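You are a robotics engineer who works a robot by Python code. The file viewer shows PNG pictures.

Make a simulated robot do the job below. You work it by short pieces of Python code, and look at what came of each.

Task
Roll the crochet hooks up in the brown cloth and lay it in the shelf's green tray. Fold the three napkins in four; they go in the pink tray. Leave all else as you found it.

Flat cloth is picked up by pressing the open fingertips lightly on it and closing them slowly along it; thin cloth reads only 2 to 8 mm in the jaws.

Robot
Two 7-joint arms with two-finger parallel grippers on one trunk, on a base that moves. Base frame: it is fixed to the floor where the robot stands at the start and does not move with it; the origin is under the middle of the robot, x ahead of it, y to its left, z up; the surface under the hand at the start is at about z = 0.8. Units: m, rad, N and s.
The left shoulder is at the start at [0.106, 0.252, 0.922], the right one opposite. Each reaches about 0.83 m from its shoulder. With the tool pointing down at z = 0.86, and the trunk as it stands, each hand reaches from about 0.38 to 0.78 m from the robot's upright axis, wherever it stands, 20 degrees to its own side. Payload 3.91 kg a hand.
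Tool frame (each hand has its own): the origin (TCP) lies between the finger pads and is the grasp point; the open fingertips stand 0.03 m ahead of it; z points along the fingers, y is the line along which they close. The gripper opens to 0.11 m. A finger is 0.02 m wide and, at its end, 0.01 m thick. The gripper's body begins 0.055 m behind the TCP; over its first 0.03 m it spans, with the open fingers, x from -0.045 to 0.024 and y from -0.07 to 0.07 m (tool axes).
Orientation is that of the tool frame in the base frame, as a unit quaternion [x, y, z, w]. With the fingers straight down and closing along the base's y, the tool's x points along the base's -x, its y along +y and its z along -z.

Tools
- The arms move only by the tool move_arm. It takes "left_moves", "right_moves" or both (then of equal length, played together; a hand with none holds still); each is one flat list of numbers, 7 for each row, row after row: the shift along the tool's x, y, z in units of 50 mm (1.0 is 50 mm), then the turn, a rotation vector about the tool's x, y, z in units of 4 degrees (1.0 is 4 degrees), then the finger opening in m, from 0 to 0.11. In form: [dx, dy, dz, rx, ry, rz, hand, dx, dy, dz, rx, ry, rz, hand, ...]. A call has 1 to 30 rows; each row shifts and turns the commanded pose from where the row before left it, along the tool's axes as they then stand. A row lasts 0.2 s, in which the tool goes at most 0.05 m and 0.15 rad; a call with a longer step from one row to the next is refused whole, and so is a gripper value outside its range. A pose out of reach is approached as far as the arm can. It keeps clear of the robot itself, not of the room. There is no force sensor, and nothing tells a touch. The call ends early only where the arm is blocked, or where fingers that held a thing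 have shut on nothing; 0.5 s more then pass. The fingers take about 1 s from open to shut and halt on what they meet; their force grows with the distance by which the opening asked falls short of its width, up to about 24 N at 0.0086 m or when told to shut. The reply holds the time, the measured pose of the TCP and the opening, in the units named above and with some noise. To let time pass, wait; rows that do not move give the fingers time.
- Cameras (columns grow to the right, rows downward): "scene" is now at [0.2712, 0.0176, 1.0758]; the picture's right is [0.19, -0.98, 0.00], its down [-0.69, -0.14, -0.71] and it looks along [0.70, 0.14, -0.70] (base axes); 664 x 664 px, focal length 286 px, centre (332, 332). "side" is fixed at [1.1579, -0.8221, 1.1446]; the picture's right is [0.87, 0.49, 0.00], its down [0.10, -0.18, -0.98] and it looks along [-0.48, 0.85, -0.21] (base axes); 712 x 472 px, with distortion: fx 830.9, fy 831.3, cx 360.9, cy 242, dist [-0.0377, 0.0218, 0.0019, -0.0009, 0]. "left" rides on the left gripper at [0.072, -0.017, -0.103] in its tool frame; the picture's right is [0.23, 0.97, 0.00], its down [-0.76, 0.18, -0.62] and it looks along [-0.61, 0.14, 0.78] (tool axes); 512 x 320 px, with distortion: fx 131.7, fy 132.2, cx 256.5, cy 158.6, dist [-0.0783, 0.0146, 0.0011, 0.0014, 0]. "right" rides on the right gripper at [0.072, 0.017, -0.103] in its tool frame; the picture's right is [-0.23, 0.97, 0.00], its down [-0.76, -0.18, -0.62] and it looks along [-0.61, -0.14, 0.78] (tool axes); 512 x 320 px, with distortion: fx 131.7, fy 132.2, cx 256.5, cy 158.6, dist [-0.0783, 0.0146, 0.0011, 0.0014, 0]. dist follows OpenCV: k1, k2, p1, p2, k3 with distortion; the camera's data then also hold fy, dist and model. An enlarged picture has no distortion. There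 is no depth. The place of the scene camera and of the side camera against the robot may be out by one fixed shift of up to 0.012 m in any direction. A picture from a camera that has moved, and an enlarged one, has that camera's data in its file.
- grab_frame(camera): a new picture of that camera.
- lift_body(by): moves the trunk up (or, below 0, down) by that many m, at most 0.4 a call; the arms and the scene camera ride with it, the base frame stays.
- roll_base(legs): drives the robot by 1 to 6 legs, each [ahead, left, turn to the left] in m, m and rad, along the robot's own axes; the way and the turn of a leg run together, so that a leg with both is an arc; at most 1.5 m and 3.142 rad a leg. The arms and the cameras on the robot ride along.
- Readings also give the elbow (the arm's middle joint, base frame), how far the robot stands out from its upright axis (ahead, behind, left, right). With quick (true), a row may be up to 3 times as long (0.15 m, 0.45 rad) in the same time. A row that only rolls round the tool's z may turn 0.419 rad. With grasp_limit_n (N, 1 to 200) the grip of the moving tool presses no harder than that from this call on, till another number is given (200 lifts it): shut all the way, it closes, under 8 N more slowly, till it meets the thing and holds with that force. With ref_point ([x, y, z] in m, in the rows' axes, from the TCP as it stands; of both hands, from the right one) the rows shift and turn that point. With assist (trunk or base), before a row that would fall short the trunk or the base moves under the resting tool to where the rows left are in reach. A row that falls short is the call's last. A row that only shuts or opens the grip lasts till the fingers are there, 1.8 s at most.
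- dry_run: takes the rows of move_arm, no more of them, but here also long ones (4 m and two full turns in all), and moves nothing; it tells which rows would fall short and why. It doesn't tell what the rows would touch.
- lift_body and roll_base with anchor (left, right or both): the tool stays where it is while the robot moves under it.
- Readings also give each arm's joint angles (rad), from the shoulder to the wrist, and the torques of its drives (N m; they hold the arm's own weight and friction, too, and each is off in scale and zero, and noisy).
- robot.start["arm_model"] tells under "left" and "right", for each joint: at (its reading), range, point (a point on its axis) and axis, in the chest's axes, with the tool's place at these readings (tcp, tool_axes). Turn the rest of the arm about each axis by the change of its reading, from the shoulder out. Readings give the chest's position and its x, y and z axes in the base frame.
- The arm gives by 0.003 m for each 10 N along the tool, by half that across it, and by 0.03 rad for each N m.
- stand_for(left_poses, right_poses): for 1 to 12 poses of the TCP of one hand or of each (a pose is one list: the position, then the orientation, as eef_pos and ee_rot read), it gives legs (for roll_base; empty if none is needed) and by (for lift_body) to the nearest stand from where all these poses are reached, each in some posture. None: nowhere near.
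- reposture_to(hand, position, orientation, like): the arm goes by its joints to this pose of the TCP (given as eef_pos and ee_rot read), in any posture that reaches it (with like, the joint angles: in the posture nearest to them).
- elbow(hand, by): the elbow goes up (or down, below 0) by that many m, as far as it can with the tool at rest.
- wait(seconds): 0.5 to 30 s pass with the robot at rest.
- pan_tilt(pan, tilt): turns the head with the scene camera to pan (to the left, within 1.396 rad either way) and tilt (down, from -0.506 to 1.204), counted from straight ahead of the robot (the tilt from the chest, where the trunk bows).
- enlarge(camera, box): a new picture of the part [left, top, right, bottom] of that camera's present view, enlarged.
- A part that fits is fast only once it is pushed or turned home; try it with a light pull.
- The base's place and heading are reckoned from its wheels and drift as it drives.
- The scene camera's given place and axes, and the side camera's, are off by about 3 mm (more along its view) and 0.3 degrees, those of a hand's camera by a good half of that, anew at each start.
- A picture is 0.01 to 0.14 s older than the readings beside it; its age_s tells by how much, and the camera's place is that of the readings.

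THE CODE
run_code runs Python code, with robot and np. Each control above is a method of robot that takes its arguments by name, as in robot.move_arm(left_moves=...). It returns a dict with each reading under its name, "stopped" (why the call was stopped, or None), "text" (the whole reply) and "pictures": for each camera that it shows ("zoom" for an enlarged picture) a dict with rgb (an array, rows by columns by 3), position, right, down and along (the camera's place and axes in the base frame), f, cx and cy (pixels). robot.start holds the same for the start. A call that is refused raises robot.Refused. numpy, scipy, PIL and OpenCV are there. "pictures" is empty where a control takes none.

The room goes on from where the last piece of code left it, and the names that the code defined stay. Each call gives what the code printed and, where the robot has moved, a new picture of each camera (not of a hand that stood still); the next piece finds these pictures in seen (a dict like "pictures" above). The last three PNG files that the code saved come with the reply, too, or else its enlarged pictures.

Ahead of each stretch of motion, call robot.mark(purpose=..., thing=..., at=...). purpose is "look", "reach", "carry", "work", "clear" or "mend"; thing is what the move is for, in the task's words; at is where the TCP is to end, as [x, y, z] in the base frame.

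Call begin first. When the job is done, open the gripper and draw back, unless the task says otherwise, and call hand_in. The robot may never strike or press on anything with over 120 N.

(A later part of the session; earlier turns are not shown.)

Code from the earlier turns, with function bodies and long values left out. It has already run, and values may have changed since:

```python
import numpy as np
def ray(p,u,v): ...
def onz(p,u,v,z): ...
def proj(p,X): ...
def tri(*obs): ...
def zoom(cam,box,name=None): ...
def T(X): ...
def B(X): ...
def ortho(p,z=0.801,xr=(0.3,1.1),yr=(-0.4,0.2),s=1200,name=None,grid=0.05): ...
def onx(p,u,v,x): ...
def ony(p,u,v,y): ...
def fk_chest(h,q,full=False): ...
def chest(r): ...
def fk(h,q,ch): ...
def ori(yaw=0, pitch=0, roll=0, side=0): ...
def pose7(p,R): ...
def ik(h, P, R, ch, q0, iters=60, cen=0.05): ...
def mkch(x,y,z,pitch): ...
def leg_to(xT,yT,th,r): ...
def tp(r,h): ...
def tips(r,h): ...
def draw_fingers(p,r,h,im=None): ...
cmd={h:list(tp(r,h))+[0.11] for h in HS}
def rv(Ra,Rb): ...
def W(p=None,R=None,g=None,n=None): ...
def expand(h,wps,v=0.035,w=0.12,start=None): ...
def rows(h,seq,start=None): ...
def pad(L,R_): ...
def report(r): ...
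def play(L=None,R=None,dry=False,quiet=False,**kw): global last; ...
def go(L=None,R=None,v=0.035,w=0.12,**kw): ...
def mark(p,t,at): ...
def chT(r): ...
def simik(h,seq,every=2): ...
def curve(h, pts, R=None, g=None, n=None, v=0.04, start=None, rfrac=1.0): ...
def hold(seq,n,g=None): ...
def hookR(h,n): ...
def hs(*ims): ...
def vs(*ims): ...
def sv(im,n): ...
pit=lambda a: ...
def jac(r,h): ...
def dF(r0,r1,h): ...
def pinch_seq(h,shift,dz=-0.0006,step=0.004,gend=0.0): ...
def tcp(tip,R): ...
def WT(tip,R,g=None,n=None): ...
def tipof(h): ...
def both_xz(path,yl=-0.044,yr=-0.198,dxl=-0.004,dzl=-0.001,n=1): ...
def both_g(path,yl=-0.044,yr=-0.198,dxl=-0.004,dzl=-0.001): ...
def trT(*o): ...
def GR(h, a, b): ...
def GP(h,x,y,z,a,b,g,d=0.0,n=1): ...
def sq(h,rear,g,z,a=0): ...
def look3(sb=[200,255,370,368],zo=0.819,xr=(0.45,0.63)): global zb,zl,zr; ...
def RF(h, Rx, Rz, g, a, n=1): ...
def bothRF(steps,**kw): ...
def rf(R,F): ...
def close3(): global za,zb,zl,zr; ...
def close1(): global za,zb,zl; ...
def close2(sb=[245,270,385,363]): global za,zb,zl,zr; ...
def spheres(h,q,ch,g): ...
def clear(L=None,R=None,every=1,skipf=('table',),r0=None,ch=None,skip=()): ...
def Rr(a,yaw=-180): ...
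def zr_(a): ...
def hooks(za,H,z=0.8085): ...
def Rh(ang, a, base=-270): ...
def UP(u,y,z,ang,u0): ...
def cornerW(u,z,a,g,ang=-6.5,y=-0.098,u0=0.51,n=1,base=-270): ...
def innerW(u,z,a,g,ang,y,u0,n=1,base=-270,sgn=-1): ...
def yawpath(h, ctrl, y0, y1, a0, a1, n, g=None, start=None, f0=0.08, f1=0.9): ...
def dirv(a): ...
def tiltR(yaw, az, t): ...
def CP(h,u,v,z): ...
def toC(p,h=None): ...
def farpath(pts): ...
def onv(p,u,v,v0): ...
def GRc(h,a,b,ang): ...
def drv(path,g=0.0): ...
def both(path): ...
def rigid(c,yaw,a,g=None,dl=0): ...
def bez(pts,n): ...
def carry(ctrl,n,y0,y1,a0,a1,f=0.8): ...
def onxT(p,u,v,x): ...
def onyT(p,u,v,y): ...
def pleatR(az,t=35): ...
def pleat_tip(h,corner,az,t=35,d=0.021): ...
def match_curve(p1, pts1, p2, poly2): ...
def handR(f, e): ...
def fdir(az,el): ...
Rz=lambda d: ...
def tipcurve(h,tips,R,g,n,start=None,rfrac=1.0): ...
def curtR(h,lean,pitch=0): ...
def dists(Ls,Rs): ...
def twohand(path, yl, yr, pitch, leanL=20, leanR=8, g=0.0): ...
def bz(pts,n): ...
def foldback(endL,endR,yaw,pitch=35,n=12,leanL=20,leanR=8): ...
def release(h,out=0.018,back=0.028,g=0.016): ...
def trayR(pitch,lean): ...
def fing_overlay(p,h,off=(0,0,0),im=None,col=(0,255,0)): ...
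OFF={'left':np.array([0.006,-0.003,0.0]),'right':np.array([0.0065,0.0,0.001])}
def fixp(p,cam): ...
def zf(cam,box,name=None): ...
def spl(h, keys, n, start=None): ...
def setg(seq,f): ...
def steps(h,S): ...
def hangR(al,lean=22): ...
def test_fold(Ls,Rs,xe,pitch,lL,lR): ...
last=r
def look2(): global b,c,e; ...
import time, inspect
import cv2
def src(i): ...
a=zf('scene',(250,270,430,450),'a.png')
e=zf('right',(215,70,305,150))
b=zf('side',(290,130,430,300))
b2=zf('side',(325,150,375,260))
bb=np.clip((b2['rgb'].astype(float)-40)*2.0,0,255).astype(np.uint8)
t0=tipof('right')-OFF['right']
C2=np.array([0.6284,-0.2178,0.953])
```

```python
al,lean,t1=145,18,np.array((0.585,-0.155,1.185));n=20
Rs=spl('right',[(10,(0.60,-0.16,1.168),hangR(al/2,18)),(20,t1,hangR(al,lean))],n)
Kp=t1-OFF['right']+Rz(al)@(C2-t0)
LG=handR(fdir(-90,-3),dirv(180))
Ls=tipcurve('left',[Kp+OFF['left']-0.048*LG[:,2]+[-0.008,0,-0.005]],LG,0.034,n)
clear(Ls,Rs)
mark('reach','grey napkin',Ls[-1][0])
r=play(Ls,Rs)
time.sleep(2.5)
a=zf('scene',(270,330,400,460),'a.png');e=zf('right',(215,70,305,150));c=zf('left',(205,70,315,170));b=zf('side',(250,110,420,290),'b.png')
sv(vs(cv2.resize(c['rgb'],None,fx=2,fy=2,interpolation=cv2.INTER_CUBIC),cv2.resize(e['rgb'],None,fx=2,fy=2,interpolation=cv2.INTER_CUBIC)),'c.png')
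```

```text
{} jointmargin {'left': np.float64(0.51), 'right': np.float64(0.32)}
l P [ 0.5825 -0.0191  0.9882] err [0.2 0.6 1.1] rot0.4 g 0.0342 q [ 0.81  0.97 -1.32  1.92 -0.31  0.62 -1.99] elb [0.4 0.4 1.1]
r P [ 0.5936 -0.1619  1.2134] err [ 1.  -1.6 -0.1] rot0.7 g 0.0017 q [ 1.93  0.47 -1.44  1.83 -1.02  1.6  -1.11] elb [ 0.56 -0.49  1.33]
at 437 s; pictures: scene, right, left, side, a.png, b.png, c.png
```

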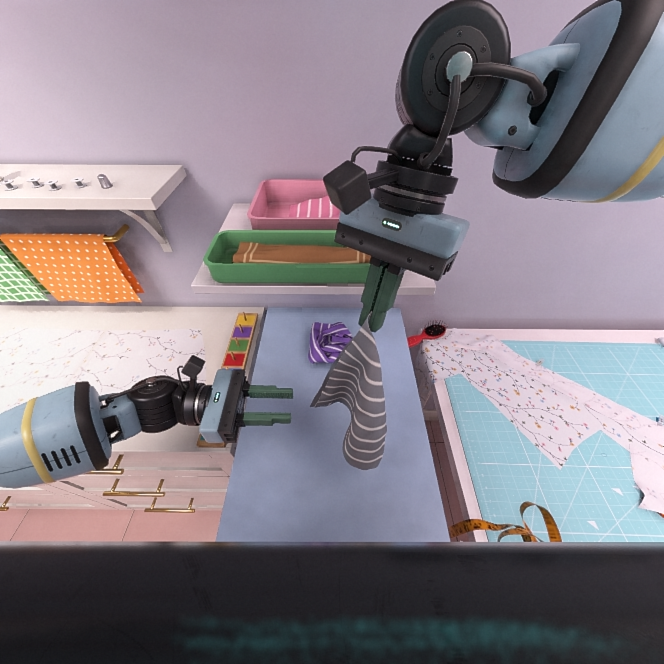

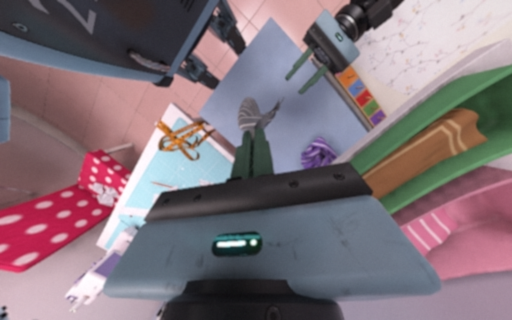

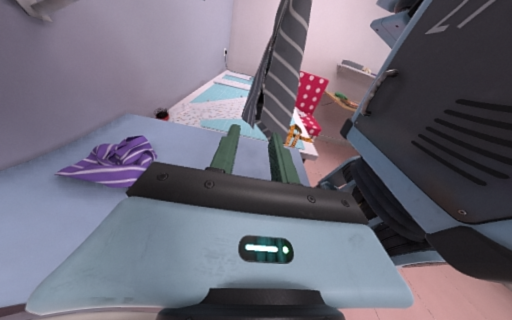

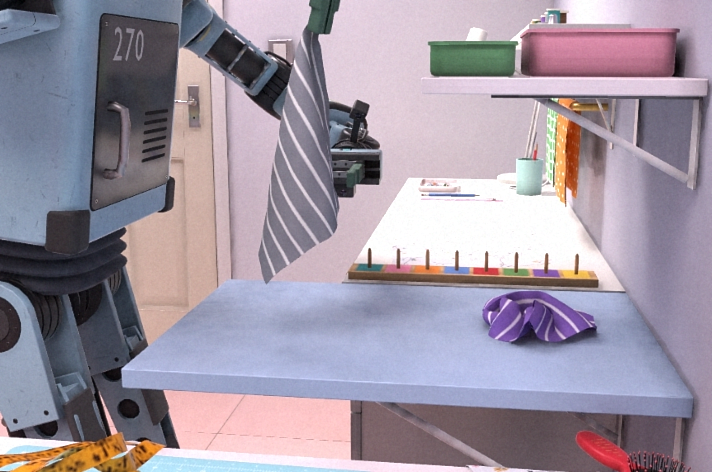

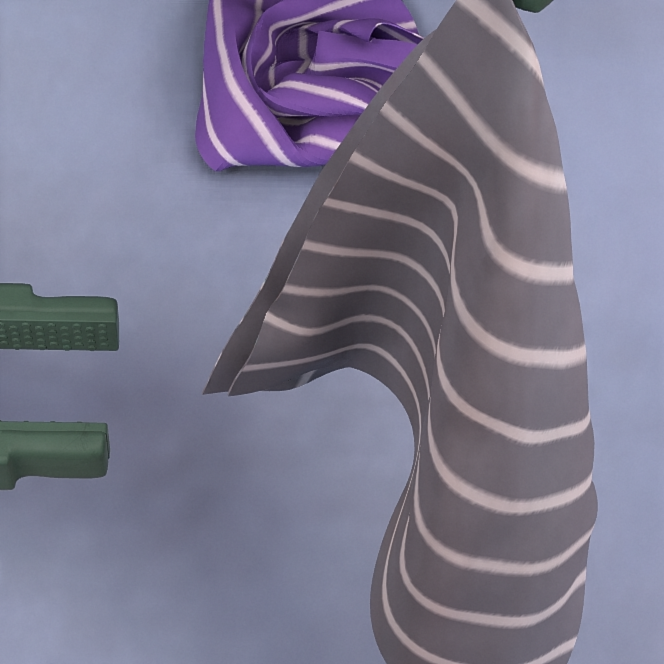

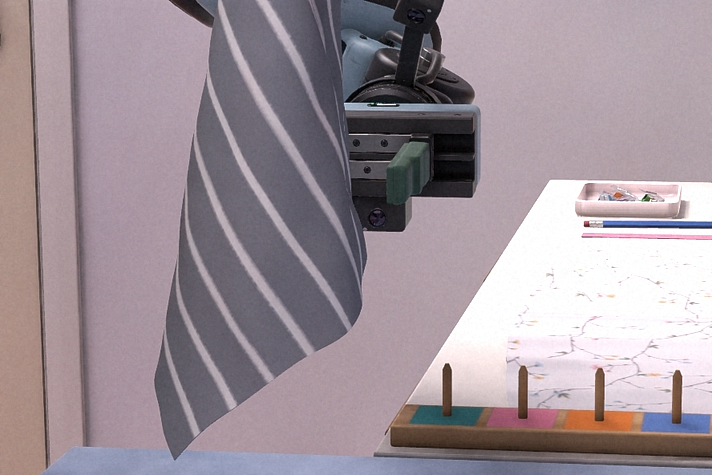

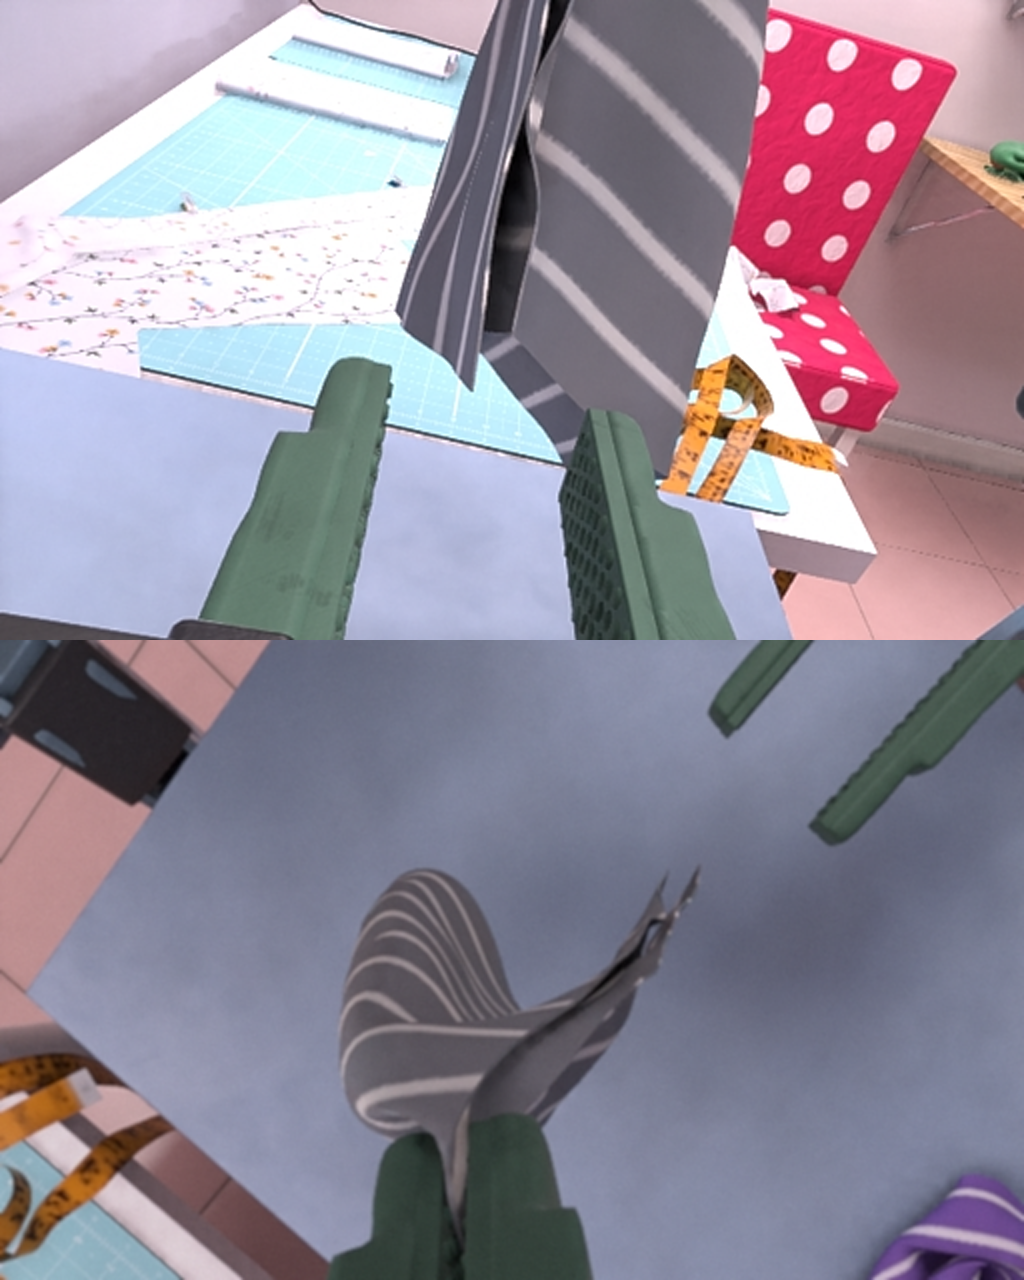

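```python
c4=[(a,203,394),(c,237,195.5),(e,350,113)];c2=[(a,229,395),(c,256,166.5),(e,334.5,115.5)]
for nm,o in (('C4',c4),('C2',c2)):
    print(nm,trT(*o),trT(o[0],o[1]),trT(o[0],o[2]),trT(o[1],o[2]))
P,R=tp(last,'left');print('tip still',P+0.03*R[:,2]-OFF['left'])
sv(hs(fing_overlay(a,'left',OFF['left']),cv2.resize(fing_overlay(c,'left',OFF['left']),None,fx=2,fy=2)),'m.png')
a2=zf('scene',(300,375,360,425),'a.png')
```

```text
C4 (array([ 0.5793, -0.0755,  0.9803]), [0.0021, 0.0003, 0.0021]) (array([ 0.579 , -0.0736,  0.9814]), [0.0002, 0.0002]) (array([ 0.5799, -0.0753,  0.9784]), [0.002, 0.002]) (array([ 0.5793, -0.0774,  0.9794]), [0.0004, 0.0004])
C2 (array([ 0.5733, -0.0846,  0.9913]), [0.0018, 0.0001, 0.0018]) (array([ 0.5733, -0.0829,  0.992 ]), [0.0001, 0.0001]) (array([ 0.5735, -0.0846,  0.9907]), [0.0018, 0.0018]) (array([ 0.5732, -0.0863,  0.9906]), [0.0002, 0.0002])
tip still [ 0.5766 -0.046   0.9867]
at 437 s; pictures: m.png, a.png
```

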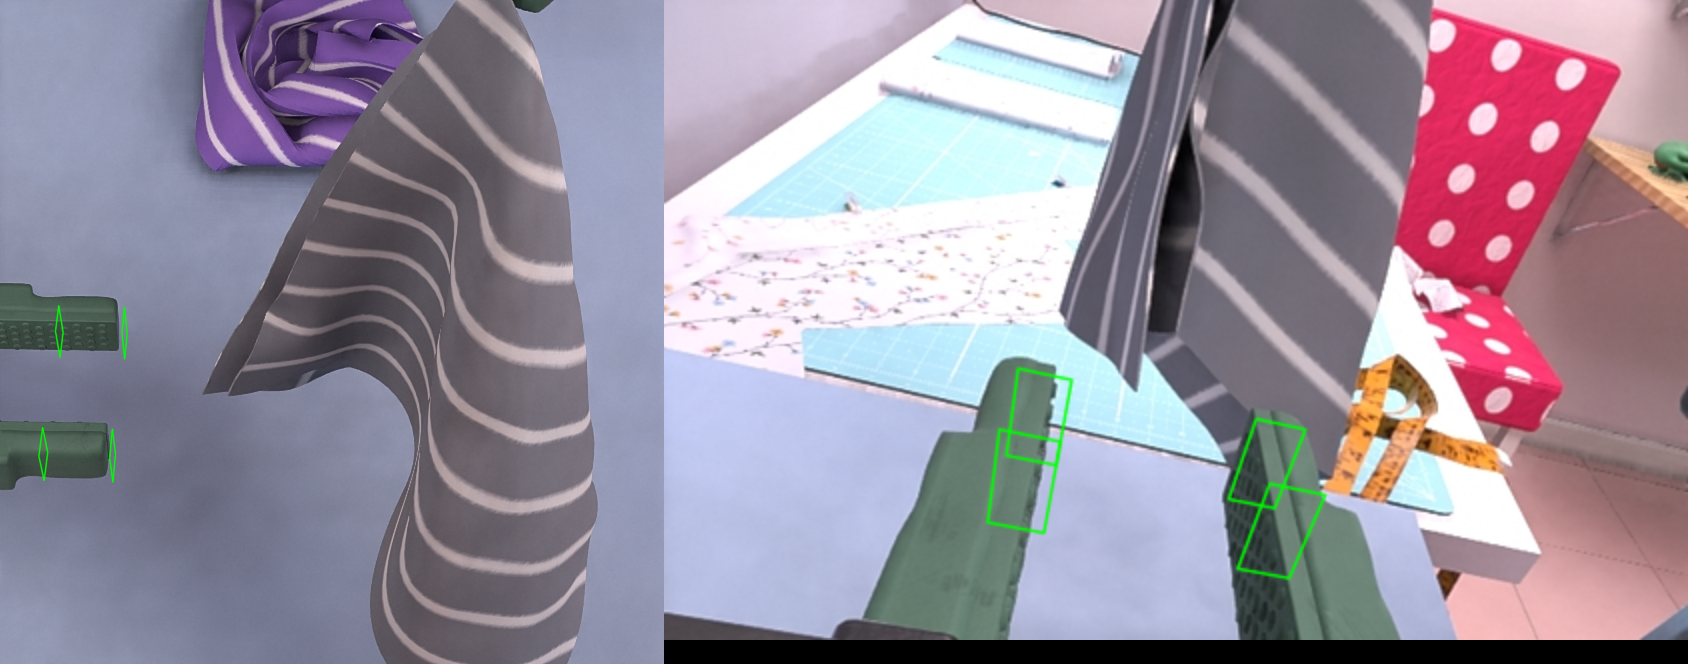

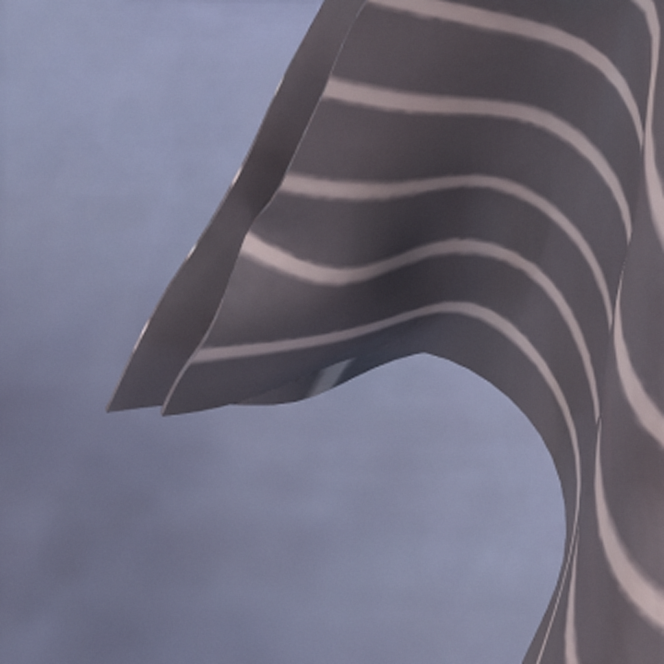

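```python
print('far finger inner top tip',trT((a,118,321),(c,195.5,183)))
print('near finger inner top tip',trT((a,107,423),(c,294,204.5)))
print('expected',P+R@[0.009,-0.0171,0.03]-OFF['left'],P+R@[0.009,0.0171,0.03]-OFF['left'])
print('C4 bottom hem');_=match_curve(a,[(228,392),(270,392),(300,387),(330,375)],c,[(237,195.5),(221,178),(205,166),(199,155)])
print('C2 vert hem');_=match_curve(a,[(244,367),(266,316),(283,288)],c,[(256,166.5),(264,130),(269,95),(264,70),(270,40)])
print('C4 vert hem');_=match_curve(a,[(220,358),(243,318),(265,283)],c,[(237,195.5),(243,150),(248,110),(257,70),(266,30)])
print('C2 bottom hem');_=match_curve(a,[(260,388),(300,374),(350,367),(400,400)],c,[(256,166.5),(275,188),(295,205),(330,235)])
print(onz(a,260,388,0.988),onz(a,300,374,0.983))
```

```text
far finger inner top tip (array([ 0.5967, -0.0452,  0.998 ]), [0.0001, 0.0001])
near finger inner top tip (array([ 0.5607, -0.0452,  0.998 ]), [0.0003, 0.0003])
expected [ 0.5937 -0.0464  0.9957] [ 0.5595 -0.0465  0.9958]
C4 bottom hem
(228, 392) [233. 191.] [ 0.5808 -0.0816  0.9789] [0.0, 0.0]
(270, 392) [227. 185.] [ 0.5832 -0.0955  0.9742] [0.0, 0.0]
(300, 387) [221. 178.] [ 0.5863 -0.1056  0.9718] [0.0, 0.0]
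(330, 375) [211. 170.] [ 0.5919 -0.1159  0.9696] [0.0, 0.0]
C2 vert hem
(244, 367) [265. 122.] [ 0.5739 -0.0884  1.0097] [0.0, 0.0]
(266, 316) [267.  54.] [ 0.5791 -0.0958  1.0325] [0.0, 0.0]
(283, 288) [270.  40.] [ 0.5818 -0.1006  1.0385] [0.0032, 0.0032]
C4 vert hem
(220, 358) [244. 143.] [ 0.5811 -0.0801  1.0021] [0.0, 0.0]
(243, 318) [256.  75.] [ 0.5821 -0.0884  1.026 ] [0.0, 0.0]
(265, 283) [266.  30.] [ 0.5833 -0.0954  1.0414] [0.0019, 0.0019]
C2 bottom hem
(260, 388) [256. 166.] [ 0.5744 -0.0921  0.9893] [0.0024, 0.0024]
(300, 374) [256. 166.] [ 0.5766 -0.1039  0.9864] [0.0065, 0.0065]
(350, 367) [256. 166.] [ 0.5779 -0.1194  0.9817] [0.0101, 0.0101]
(400, 400) [256. 166.] [ 0.5735 -0.1371  0.9721] [0.0075, 0.0075]
[0.571  0.1276 0.988 ] [0.583  0.1184 0.983 ]
at 437 s; pictures: none, as the robot has not moved
```

```python
Pc,Rc,gc=cmd['left'];floc=np.array([0.009,-0.017,0.03])
kF=np.array([0.5967,-0.0452,0.998])-(Pc+Rc@floc)
LG=handR(fdir(-82,-3),dirv(188))
def Fpose(F,R,g=0.034): return (np.array(F)-kF-R@floc,R,g)
Rm=handR(fdir(-86,-3),dirv(184))
Ls=[Fpose((0.588,-0.048,0.995),handR(fdir(-88,-3),dirv(182))),Fpose((0.575,-0.056,0.991),Rm),Fpose((0.5665,-0.067,0.9885),LG),Fpose((0.566,-0.076,0.988),LG),Fpose((0.5675,-0.081,0.988),LG),Fpose((0.572,-0.083,0.988),LG),Fpose((0.577,-0.0845,0.9885),LG),Fpose((0.581,-0.0855,0.989),LG)]
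steps('left',Ls)
r=play(Ls,None)
time.sleep(1.0)
a=zf('scene',(285,370,365,450),'a.png');e=zf('right',(245,75,315,135));c=zf('left',(210,80,300,160))
sv(vs(cv2.resize(c['rgb'],None,fx=2,fy=2,interpolation=cv2.INTER_CUBIC),cv2.resize(e['rgb'],None,fx=2,fy=2,interpolation=cv2.INTER_CUBIC)),'c.png')
```

```text
left max step 0.017 rot 0.07
l P [ 0.5622 -0.0623  0.9797] err [-0.3  0.3  1.6] rot0.4 g 0.0342 q [ 0.69  0.91 -1.29  2.04 -0.32  0.34 -2.06] elb [0.39 0.38 1.07]
r P [ 0.5936 -0.162   1.2132] err [ 1.  -1.7 -0.3] rot0.6 g 0.0017 q [ 1.93  0.47 -1.44  1.84 -1.02  1.6  -1.11] elb [ 0.56 -0.49  1.34]
at 439 s; pictures: scene, left, side, a.png, c.png
```

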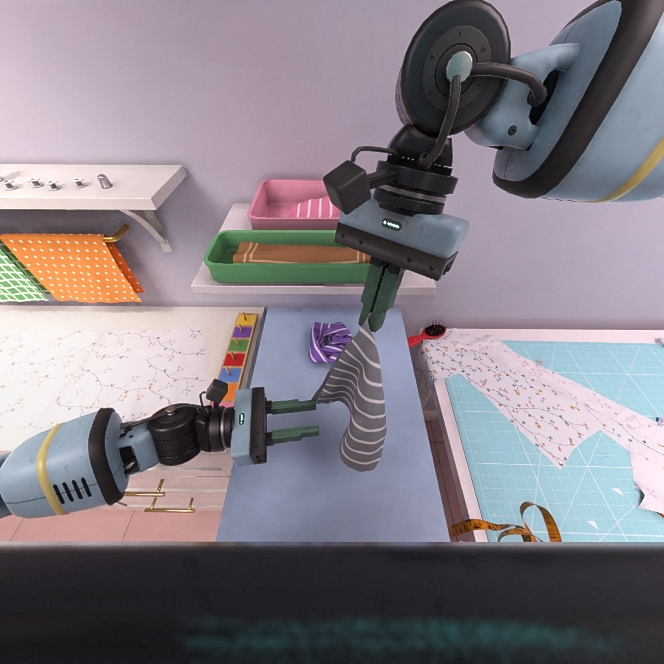

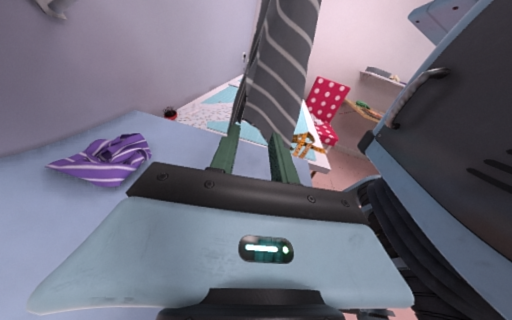

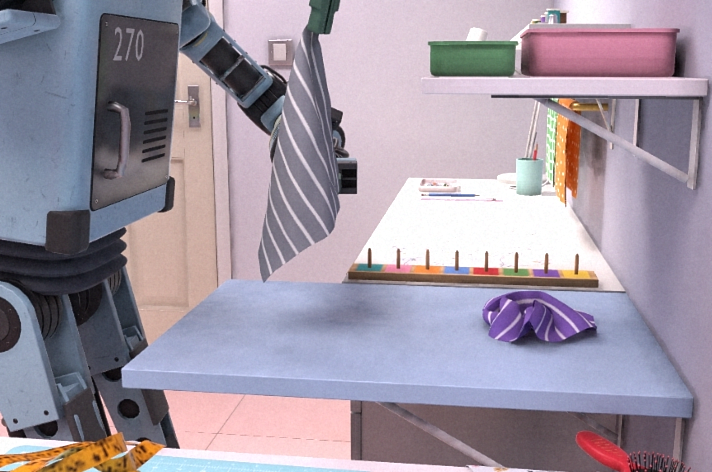

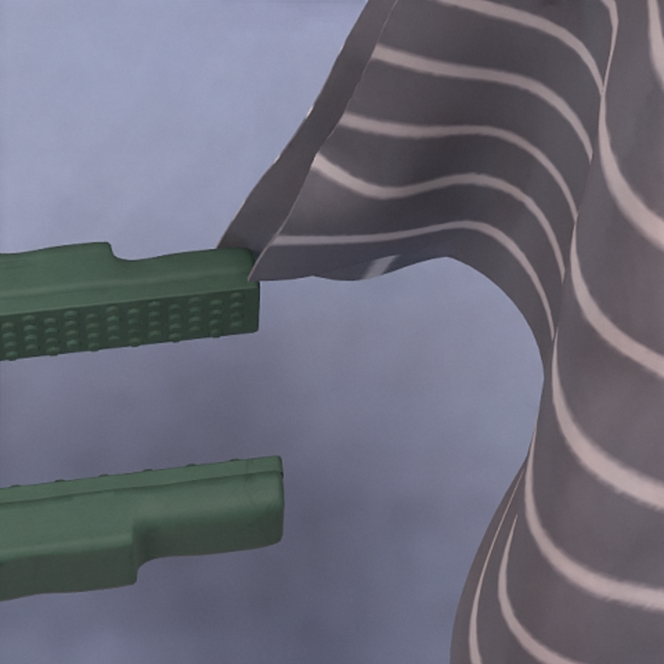

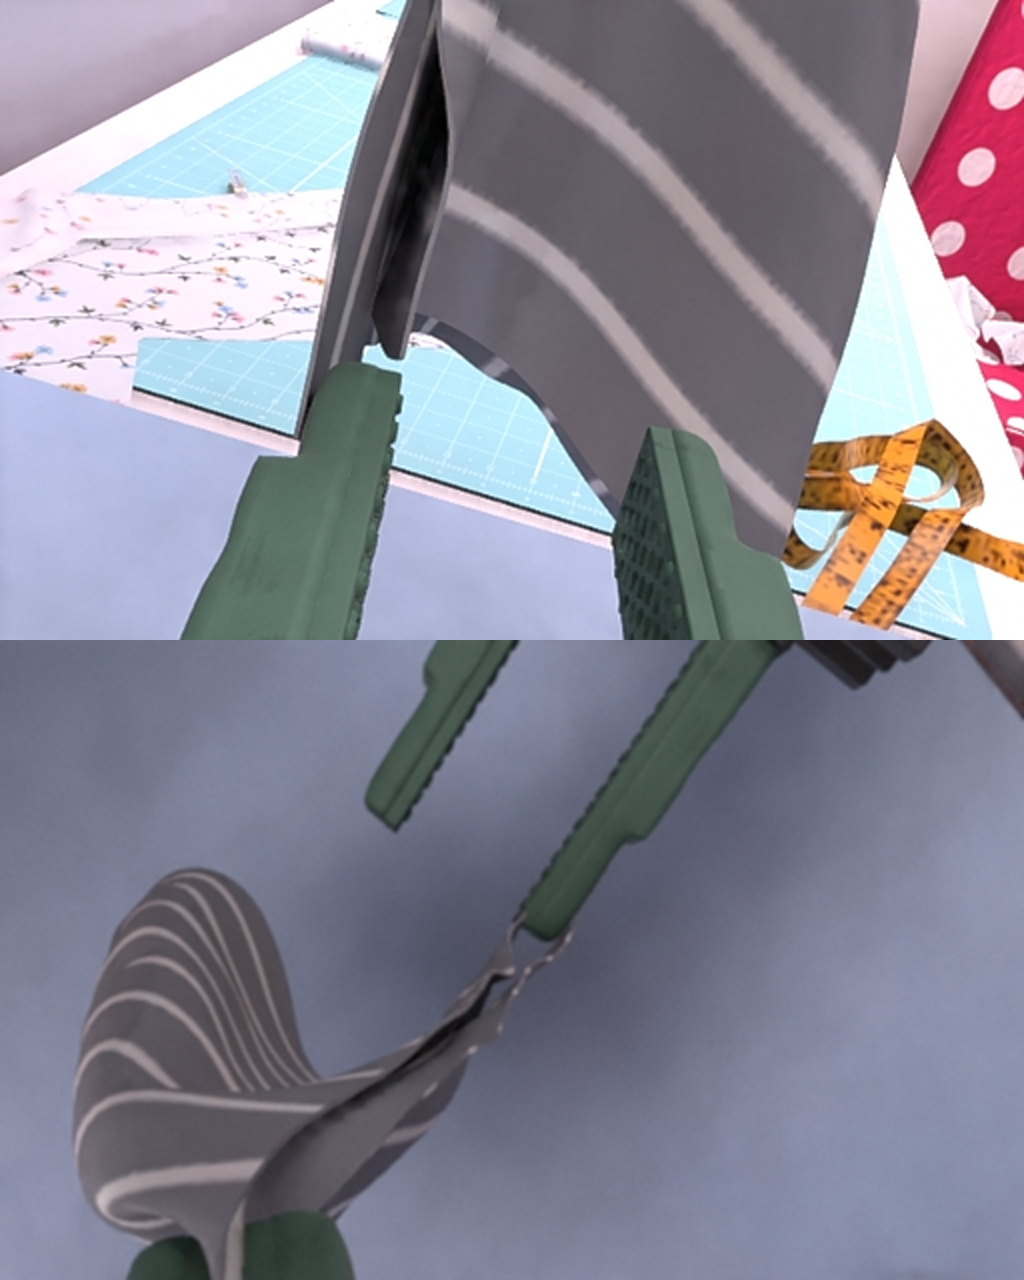

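```python
def LGr(az,roll,el=-3): return handR(fdir(az,el),np.cos(np.radians(roll))*dirv(az-90)+[0,0,np.sin(np.radians(roll))])
Ls=[Fpose((0.585,-0.087,0.989),LGr(-81,8)),Fpose((0.5915,-0.0885,0.9905),LGr(-80,16)),Fpose((0.5975,-0.092,0.997),LGr(-79,20)),Fpose((0.599,-0.097,1.002),LGr(-79,18))]
steps('left',Ls)
r=play(Ls,None)
time.sleep(0.7)
a=zf('scene',(285,360,365,440),'a.png');e=zf('right',(245,75,315,135));c=zf('left',(210,80,300,160))
sv(vs(cv2.resize(c['rgb'],None,fx=2,fy=2,interpolation=cv2.INTER_CUBIC),cv2.resize(e['rgb'],None,fx=2,fy=2,interpolation=cv2.INTER_CUBIC)),'c.png')
```

```text
left max step 0.01 rot 0.141
l P [ 0.5768 -0.0759  0.9979] err [-0.4  0.1  1.1] rot0.4 g 0.0342 q [ 0.78  0.88 -1.35  2.07 -0.2   0.24 -1.81] elb [0.41 0.38 1.08]
r P [ 0.5935 -0.1621  1.2131] err [ 0.9 -1.8 -0.4] rot0.6 g 0.0017 q [ 1.93  0.47 -1.44  1.84 -1.02  1.6  -1.11] elb [ 0.56 -0.49  1.34]
at 440 s; pictures: scene, left, side, a.png, c.png
```

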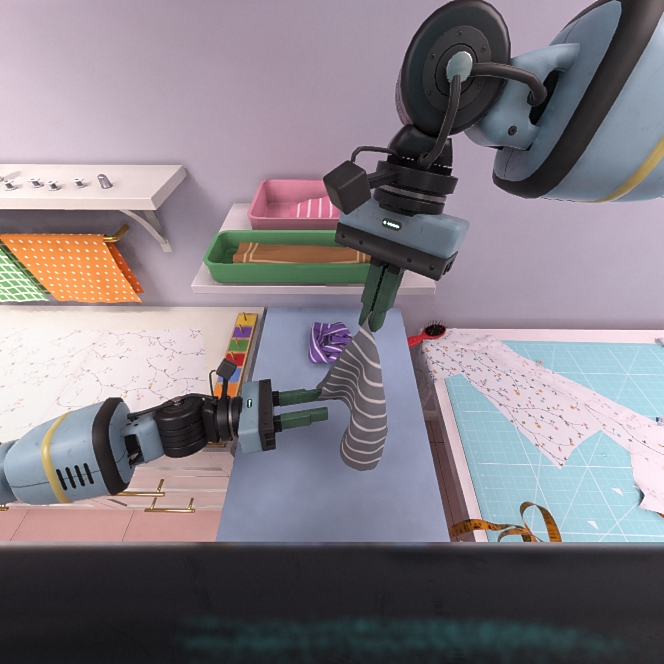

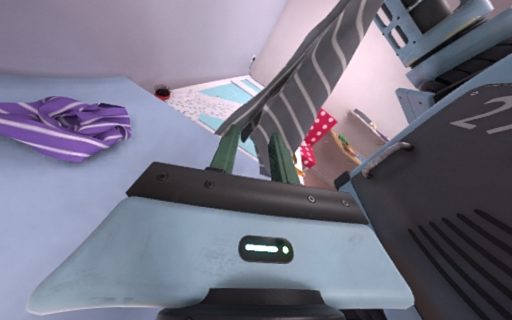

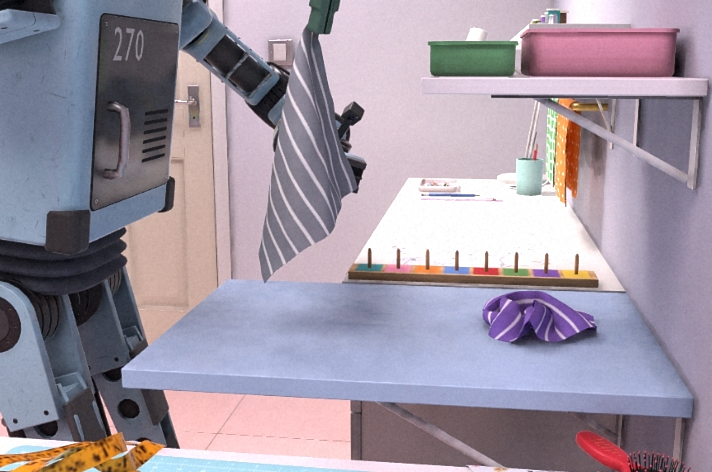

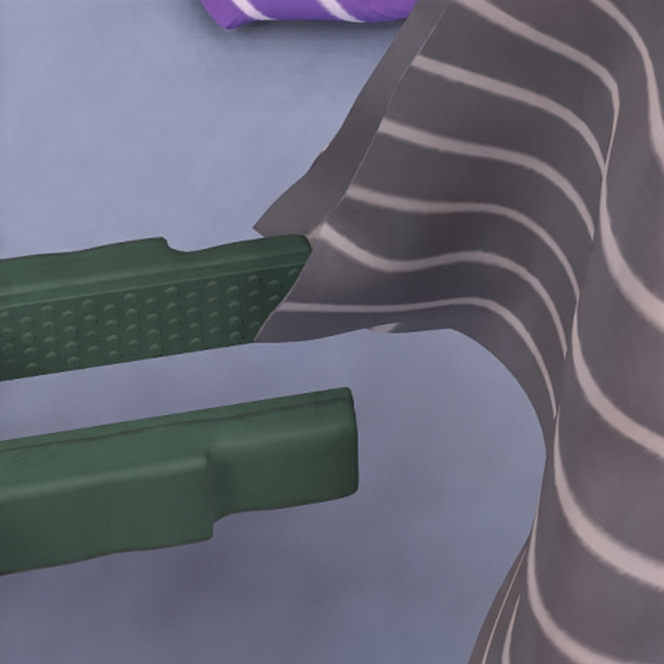

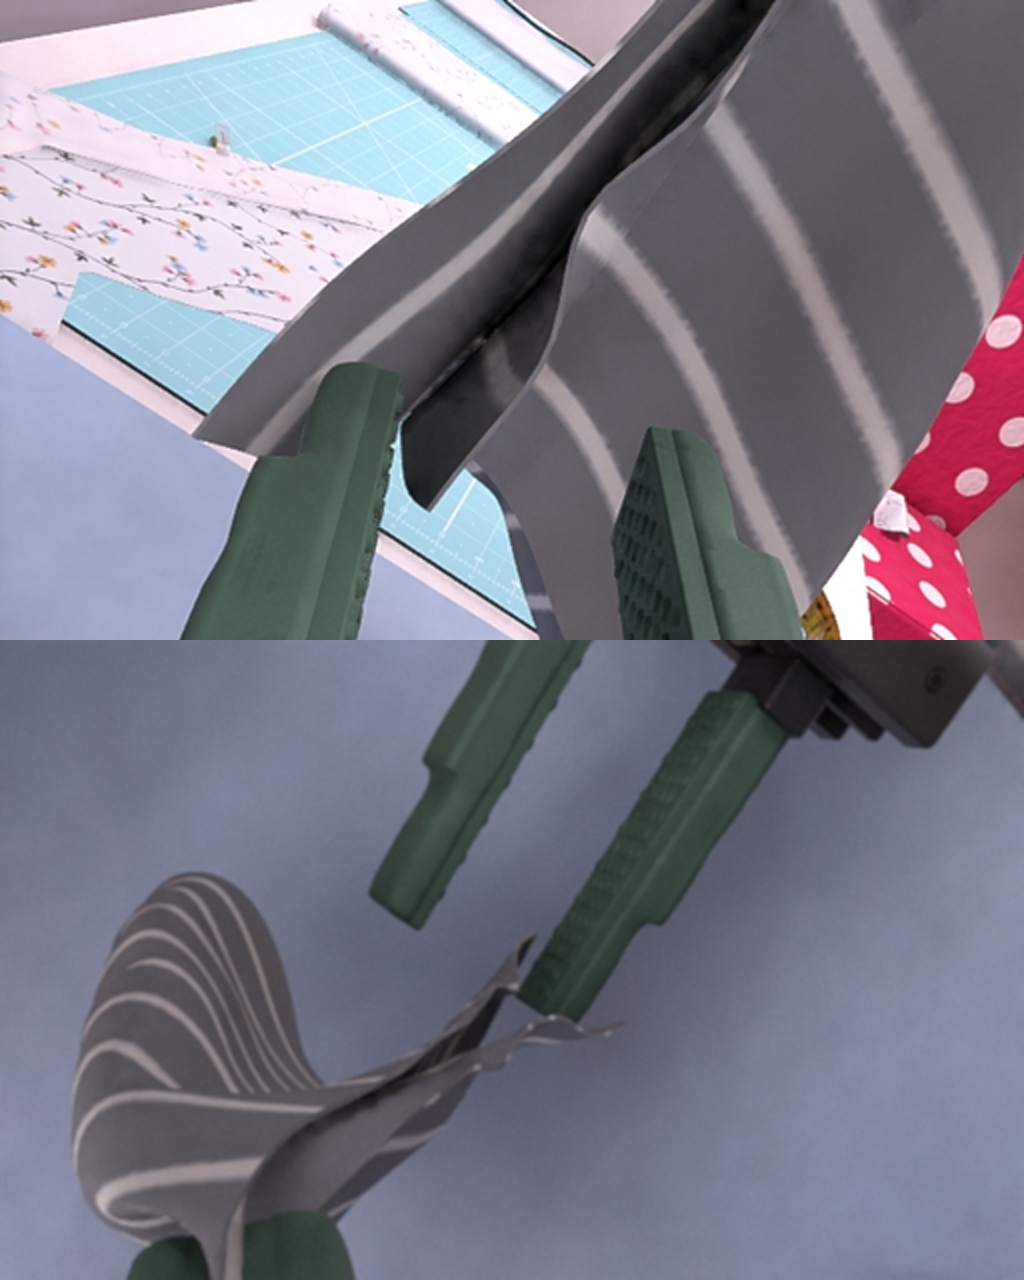

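```python
K,er=trT((a,254,342),(c,214,255.5));print(K,er)
P,R=tp(last,'left');print('in tool',R.T@(K-kF-P))
print('vert hem');H=match_curve(a,[(283,303),(322,228)],c,[(214,255.5),(245,215),(270,185),(283,140),(297,103),(320,80)]);print([np.round(R.T@(h_-kF-P),4) for h_ in H])
print('bottom hem');H=match_curve(a,[(290,342),(330,339),(370,333)],c,[(214,255.5),(206,246),(202,225),(202,210),(215,198),(240,172)]);print([np.round(R.T@(h_-kF-P),4) for h_ in H])
```

```text
[ 0.5848 -0.0839  0.9924] [0.0006, 0.0006]
in tool [-0.0054 -0.0101  0.0151]
vert hem
(283, 303) [255. 204.] [ 0.5838 -0.0902  1.0092] [0.0, 0.0]
(322, 228) [293. 113.] [ 0.5877 -0.0983  1.0314] [0.0, 0.0]
[array([ 0.01  , -0.0027,  0.0203]), array([0.0322, 0.0021, 0.0279])]
bottom hem
(290, 342) [212. 253.] [ 0.5861 -0.0908  0.9888] [0.0, 0.0]
(330, 339) [206. 244.] [ 0.5887 -0.0989  0.9851] [0.0, 0.0]
(370, 333) [203. 233.] [ 0.5911 -0.1071  0.9832] [0.0, 0.0]
[array([-0.0086, -0.0111,  0.0223]), array([-0.0114, -0.0131,  0.0309]), array([-0.0126, -0.0144,  0.0395])]
at 440 s; pictures: none, as the robot has not moved
```

```python
LG=LGr(-77,10,-15)
Pg=K-kF-LG@np.array([-0.0058,-0.0115,0.0065])
Ls=curve('left',[Pg],LG,0.034,3)
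Pz=Pg-0.009*LG[:,1]
Ls+=[(Pg-0.004*LG[:,1],LG,0.024),(Pz,LG,0.014),(Pz,LG,0.0)]
steps('left',Ls)
r=play(Ls,None)
a=zf('scene',(285,360,365,440),'a.png');e=zf('right',(245,75,315,135));c=zf('left',(210,80,300,160))
sv(vs(cv2.resize(c['rgb'],None,fx=2,fy=2,interpolation=cv2.INTER_CUBIC),cv2.resize(e['rgb'],None,fx=2,fy=2,interpolation=cv2.INTER_CUBIC)),'c.png')
```

```text
left max step 0.005 rot 0.1
l P [ 0.584  -0.0838  0.9976] err [-0.9  0.8  1.1] rot0.4 g 0.0017 q [ 1.17  0.88 -1.71  2.15 -0.26 -0.03 -1.73] elb [0.46 0.38 1.14]
r P [ 0.5935 -0.1621  1.2132] err [ 0.9 -1.8 -0.3] rot0.6 g 0.0017 q [ 1.93  0.47 -1.44  1.84 -1.02  1.6  -1.11] elb [ 0.56 -0.49  1.34]
at 443 s; pictures: scene, left, side, a.png, c.png
```

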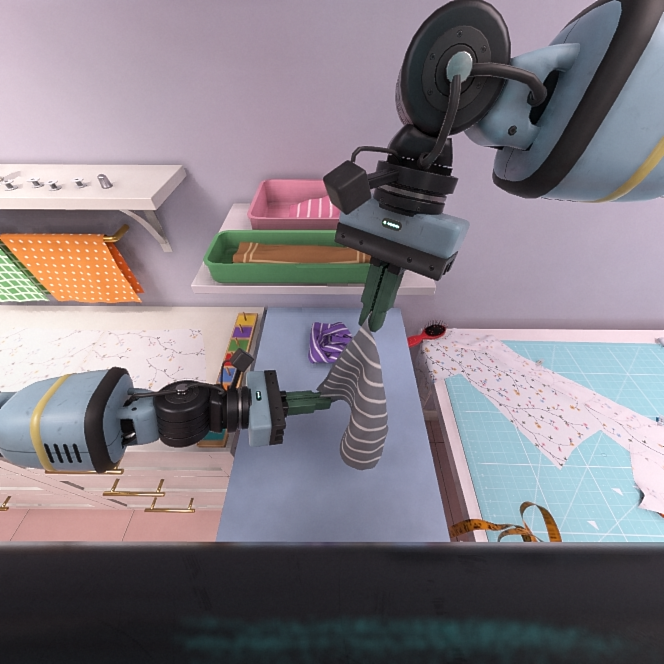

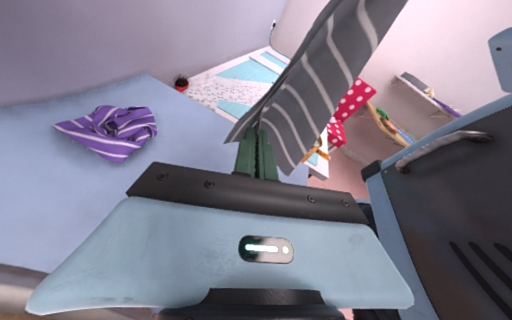

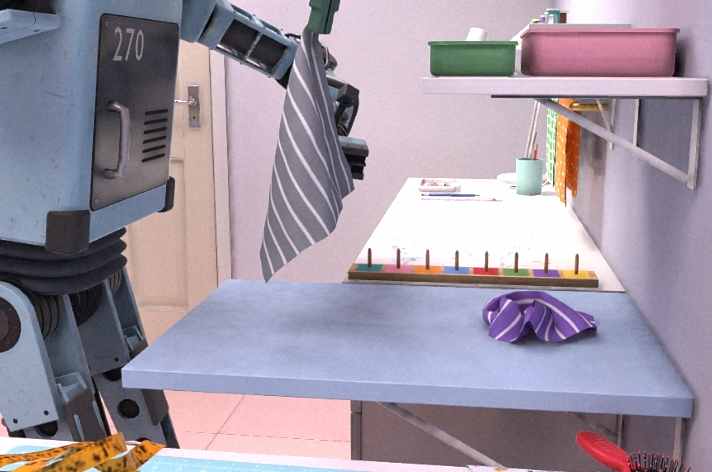

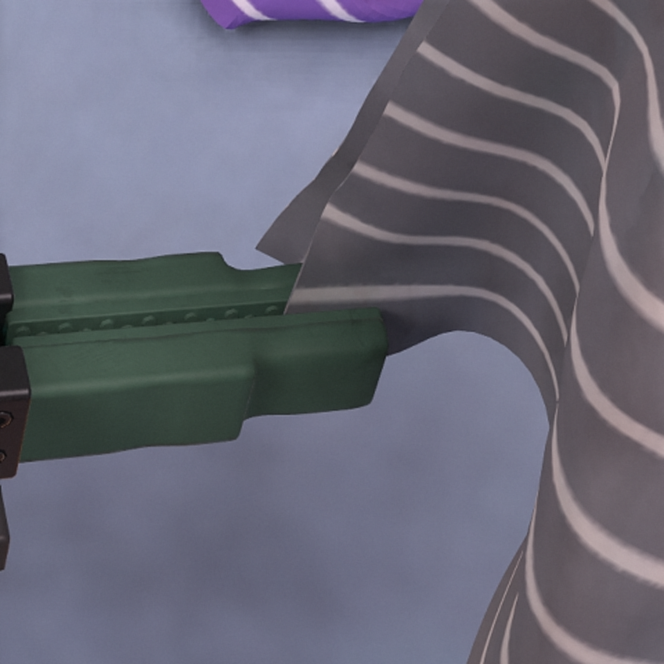

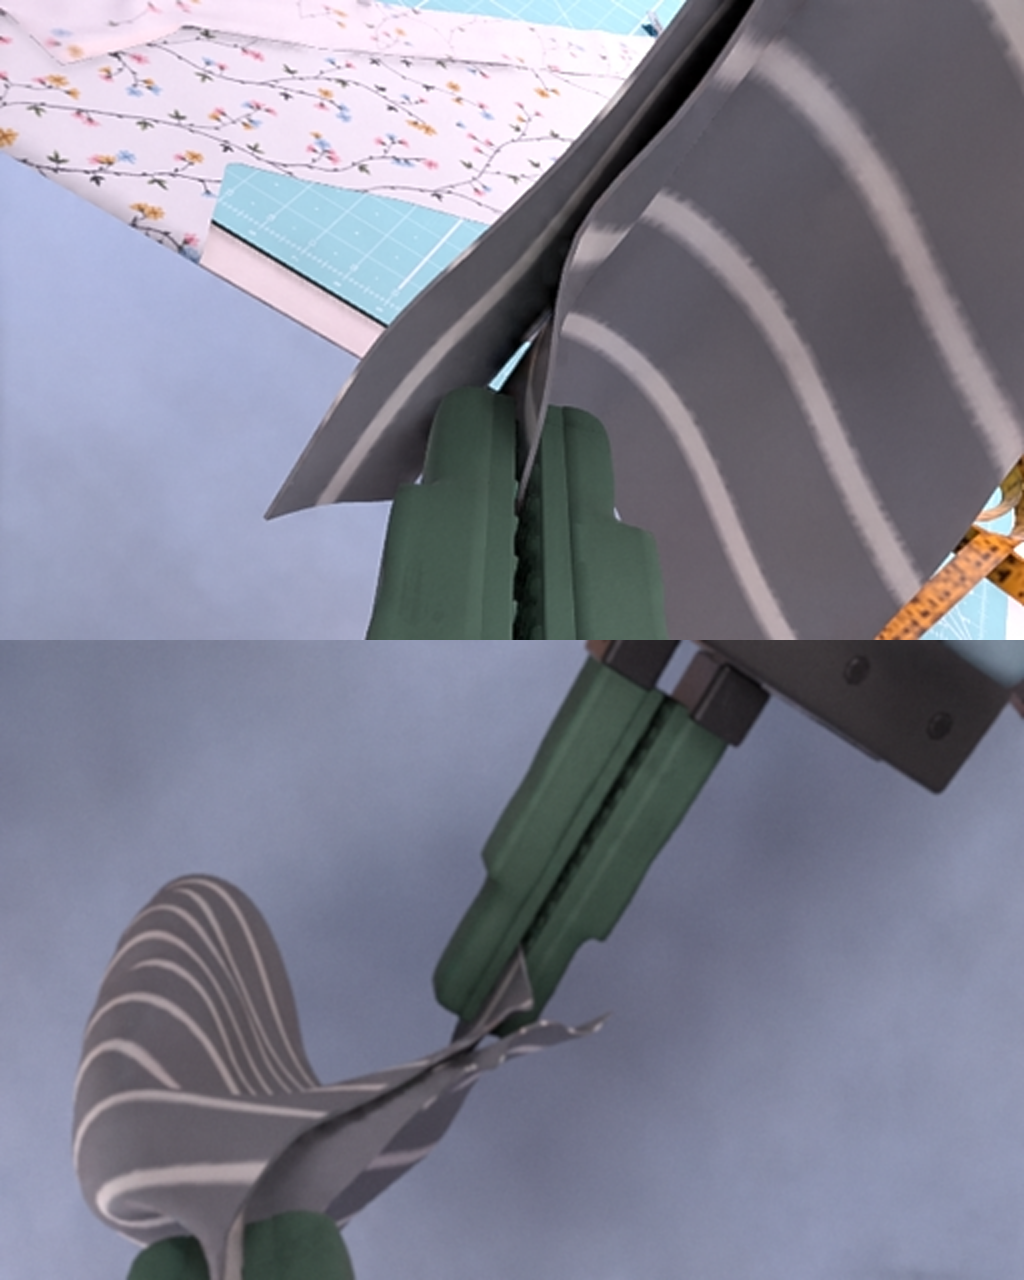

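```python
n=17
Ls=spl('left',[(8,(0.577,-0.045,1.035),handR(fdir(-86,-48),dirv(184))),(17,(0.565,-0.015,1.07),curtR('left',5))],n)
Rs=spl('right',[(8,(0.574,-0.19,1.135),hangR(118,15)),(17,(0.563,-0.213,1.07),curtR('right',12))],n)
steps('left',Ls);steps('right',Rs);dists(Ls,Rs);print(clear(Ls,Rs));play(Ls,Rs,dry=True)
```

```text
left max step 0.012 rot 0.082
right max step 0.01 rot 0.06
[0.196 0.19  0.184 0.18  0.176 0.175 0.175 0.176 0.178 0.18  0.182 0.185 0.187 0.19  0.192 0.195 0.198]
{} jointmargin {'left': np.float64(0.0), 'right': np.float64(0.22)}
{'left': array([ 1.9268,  0.6217, -1.7122,  2.2351, -1.4268,  1.3642,  0.0169]), 'right': array([ 1.8626,  0.7354, -1.6591,  2.289 , -1.4565,  1.2983, -0.0229])}
17 rows: every row is in reach
at 443 s; pictures: scene, side
```

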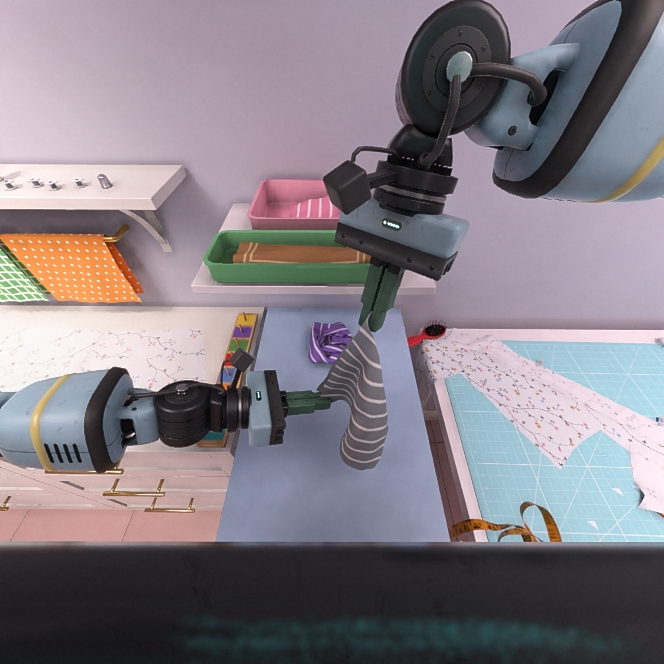

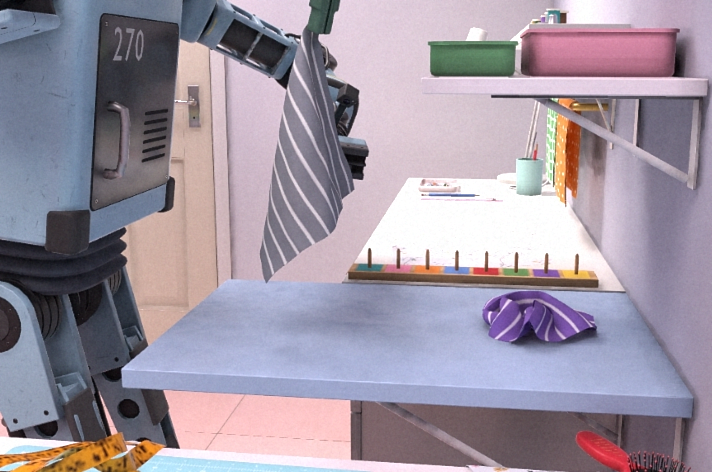

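```python
def qseq(h,S,every=2):
    ch=chT(last);q=np.array(last[h+'_joint angles'])
    for i,(P,Rm,g) in enumerate(S):
        q,e_,m=ik(h,P,Rm,ch,q,25)
        if i%every==0 or i==len(S)-1: print(i,np.round(q,2),round(e_,4),round(m,2))
qseq('left',Ls)
Ls=spl('left',[(4,(0.595,-0.075,1.008),handR(fdir(-92,-27),dirv(178))),(9,(0.59,-0.045,1.038),handR(fdir(-98,-52),dirv(174))),(17,(0.565,-0.015,1.07),curtR('left',5))],n)
qseq('left',Ls)
steps('left',Ls);dists(Ls,Rs);clear(Ls,Rs);play(Ls,Rs,dry=True)
```

```text
0 [ 1.37  0.87 -1.88  2.18 -0.23 -0.05 -1.7 ] 0.0 0.34
2 [ 1.73  0.82 -2.17  2.23 -0.14 -0.06 -1.68] 0.0 0.29
4 [ 2.04  0.74 -2.4   2.27 -0.05 -0.02 -1.65] 0.0 0.16
6 [ 2.28  0.62 -2.57  2.3  -0.14  0.04 -1.47] 0.0 0.0
8 [ 2.34  0.65 -2.49  2.31 -1.16  0.24 -0.42] 0.0 0.07
10 [ 2.03  0.83 -2.01  2.32 -1.46  0.77 -0.16] 0.0 0.2
12 [ 1.93  0.8  -1.81  2.3  -1.48  1.04 -0.08] 0.0 0.21
14 [ 1.9   0.72 -1.72  2.27 -1.46  1.23 -0.02] 0.0 0.24
16 [ 1.93  0.62 -1.71  2.24 -1.43  1.36  0.02] 0.0 0.28
0 [ 1.33  0.88 -1.84  2.13 -0.27  0.04 -1.7 ] 0.0 0.38
2 [ 1.58  0.87 -2.    2.1  -0.42  0.22 -1.57] 0.0 0.42
4 [ 1.74  0.87 -2.06  2.09 -0.69  0.38 -1.29] 0.0 0.42
6 [ 1.81  0.86 -2.    2.12 -1.03  0.54 -0.89] 0.0 0.39
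8 [ 1.81  0.85 -1.86  2.16 -1.26  0.77 -0.56] 0.0 0.36
10 [ 1.8   0.81 -1.75  2.19 -1.38  0.97 -0.36] 0.0 0.32
12 [ 1.81  0.77 -1.69  2.22 -1.43  1.14 -0.21] 0.0 0.29
14 [ 1.84  0.71 -1.66  2.24 -1.45  1.28 -0.08] 0.0 0.27
16 [ 1.9   0.62 -1.69  2.24 -1.44  1.39  0.02] 0.0 0.28
left max step 0.013 rot 0.108
[0.196 0.192 0.188 0.184 0.182 0.179 0.177 0.175 0.174 0.175 0.176 0.179 0.182 0.186 0.191 0.195 0.198]
{('left', 'shelf'): (np.float64(0.033), 6, 'body')} jointmargin {'left': np.float64(0.27), 'right': np.float64(0.22)}
17 rows: every row is in reach
at 443 s; pictures: scene, side
```

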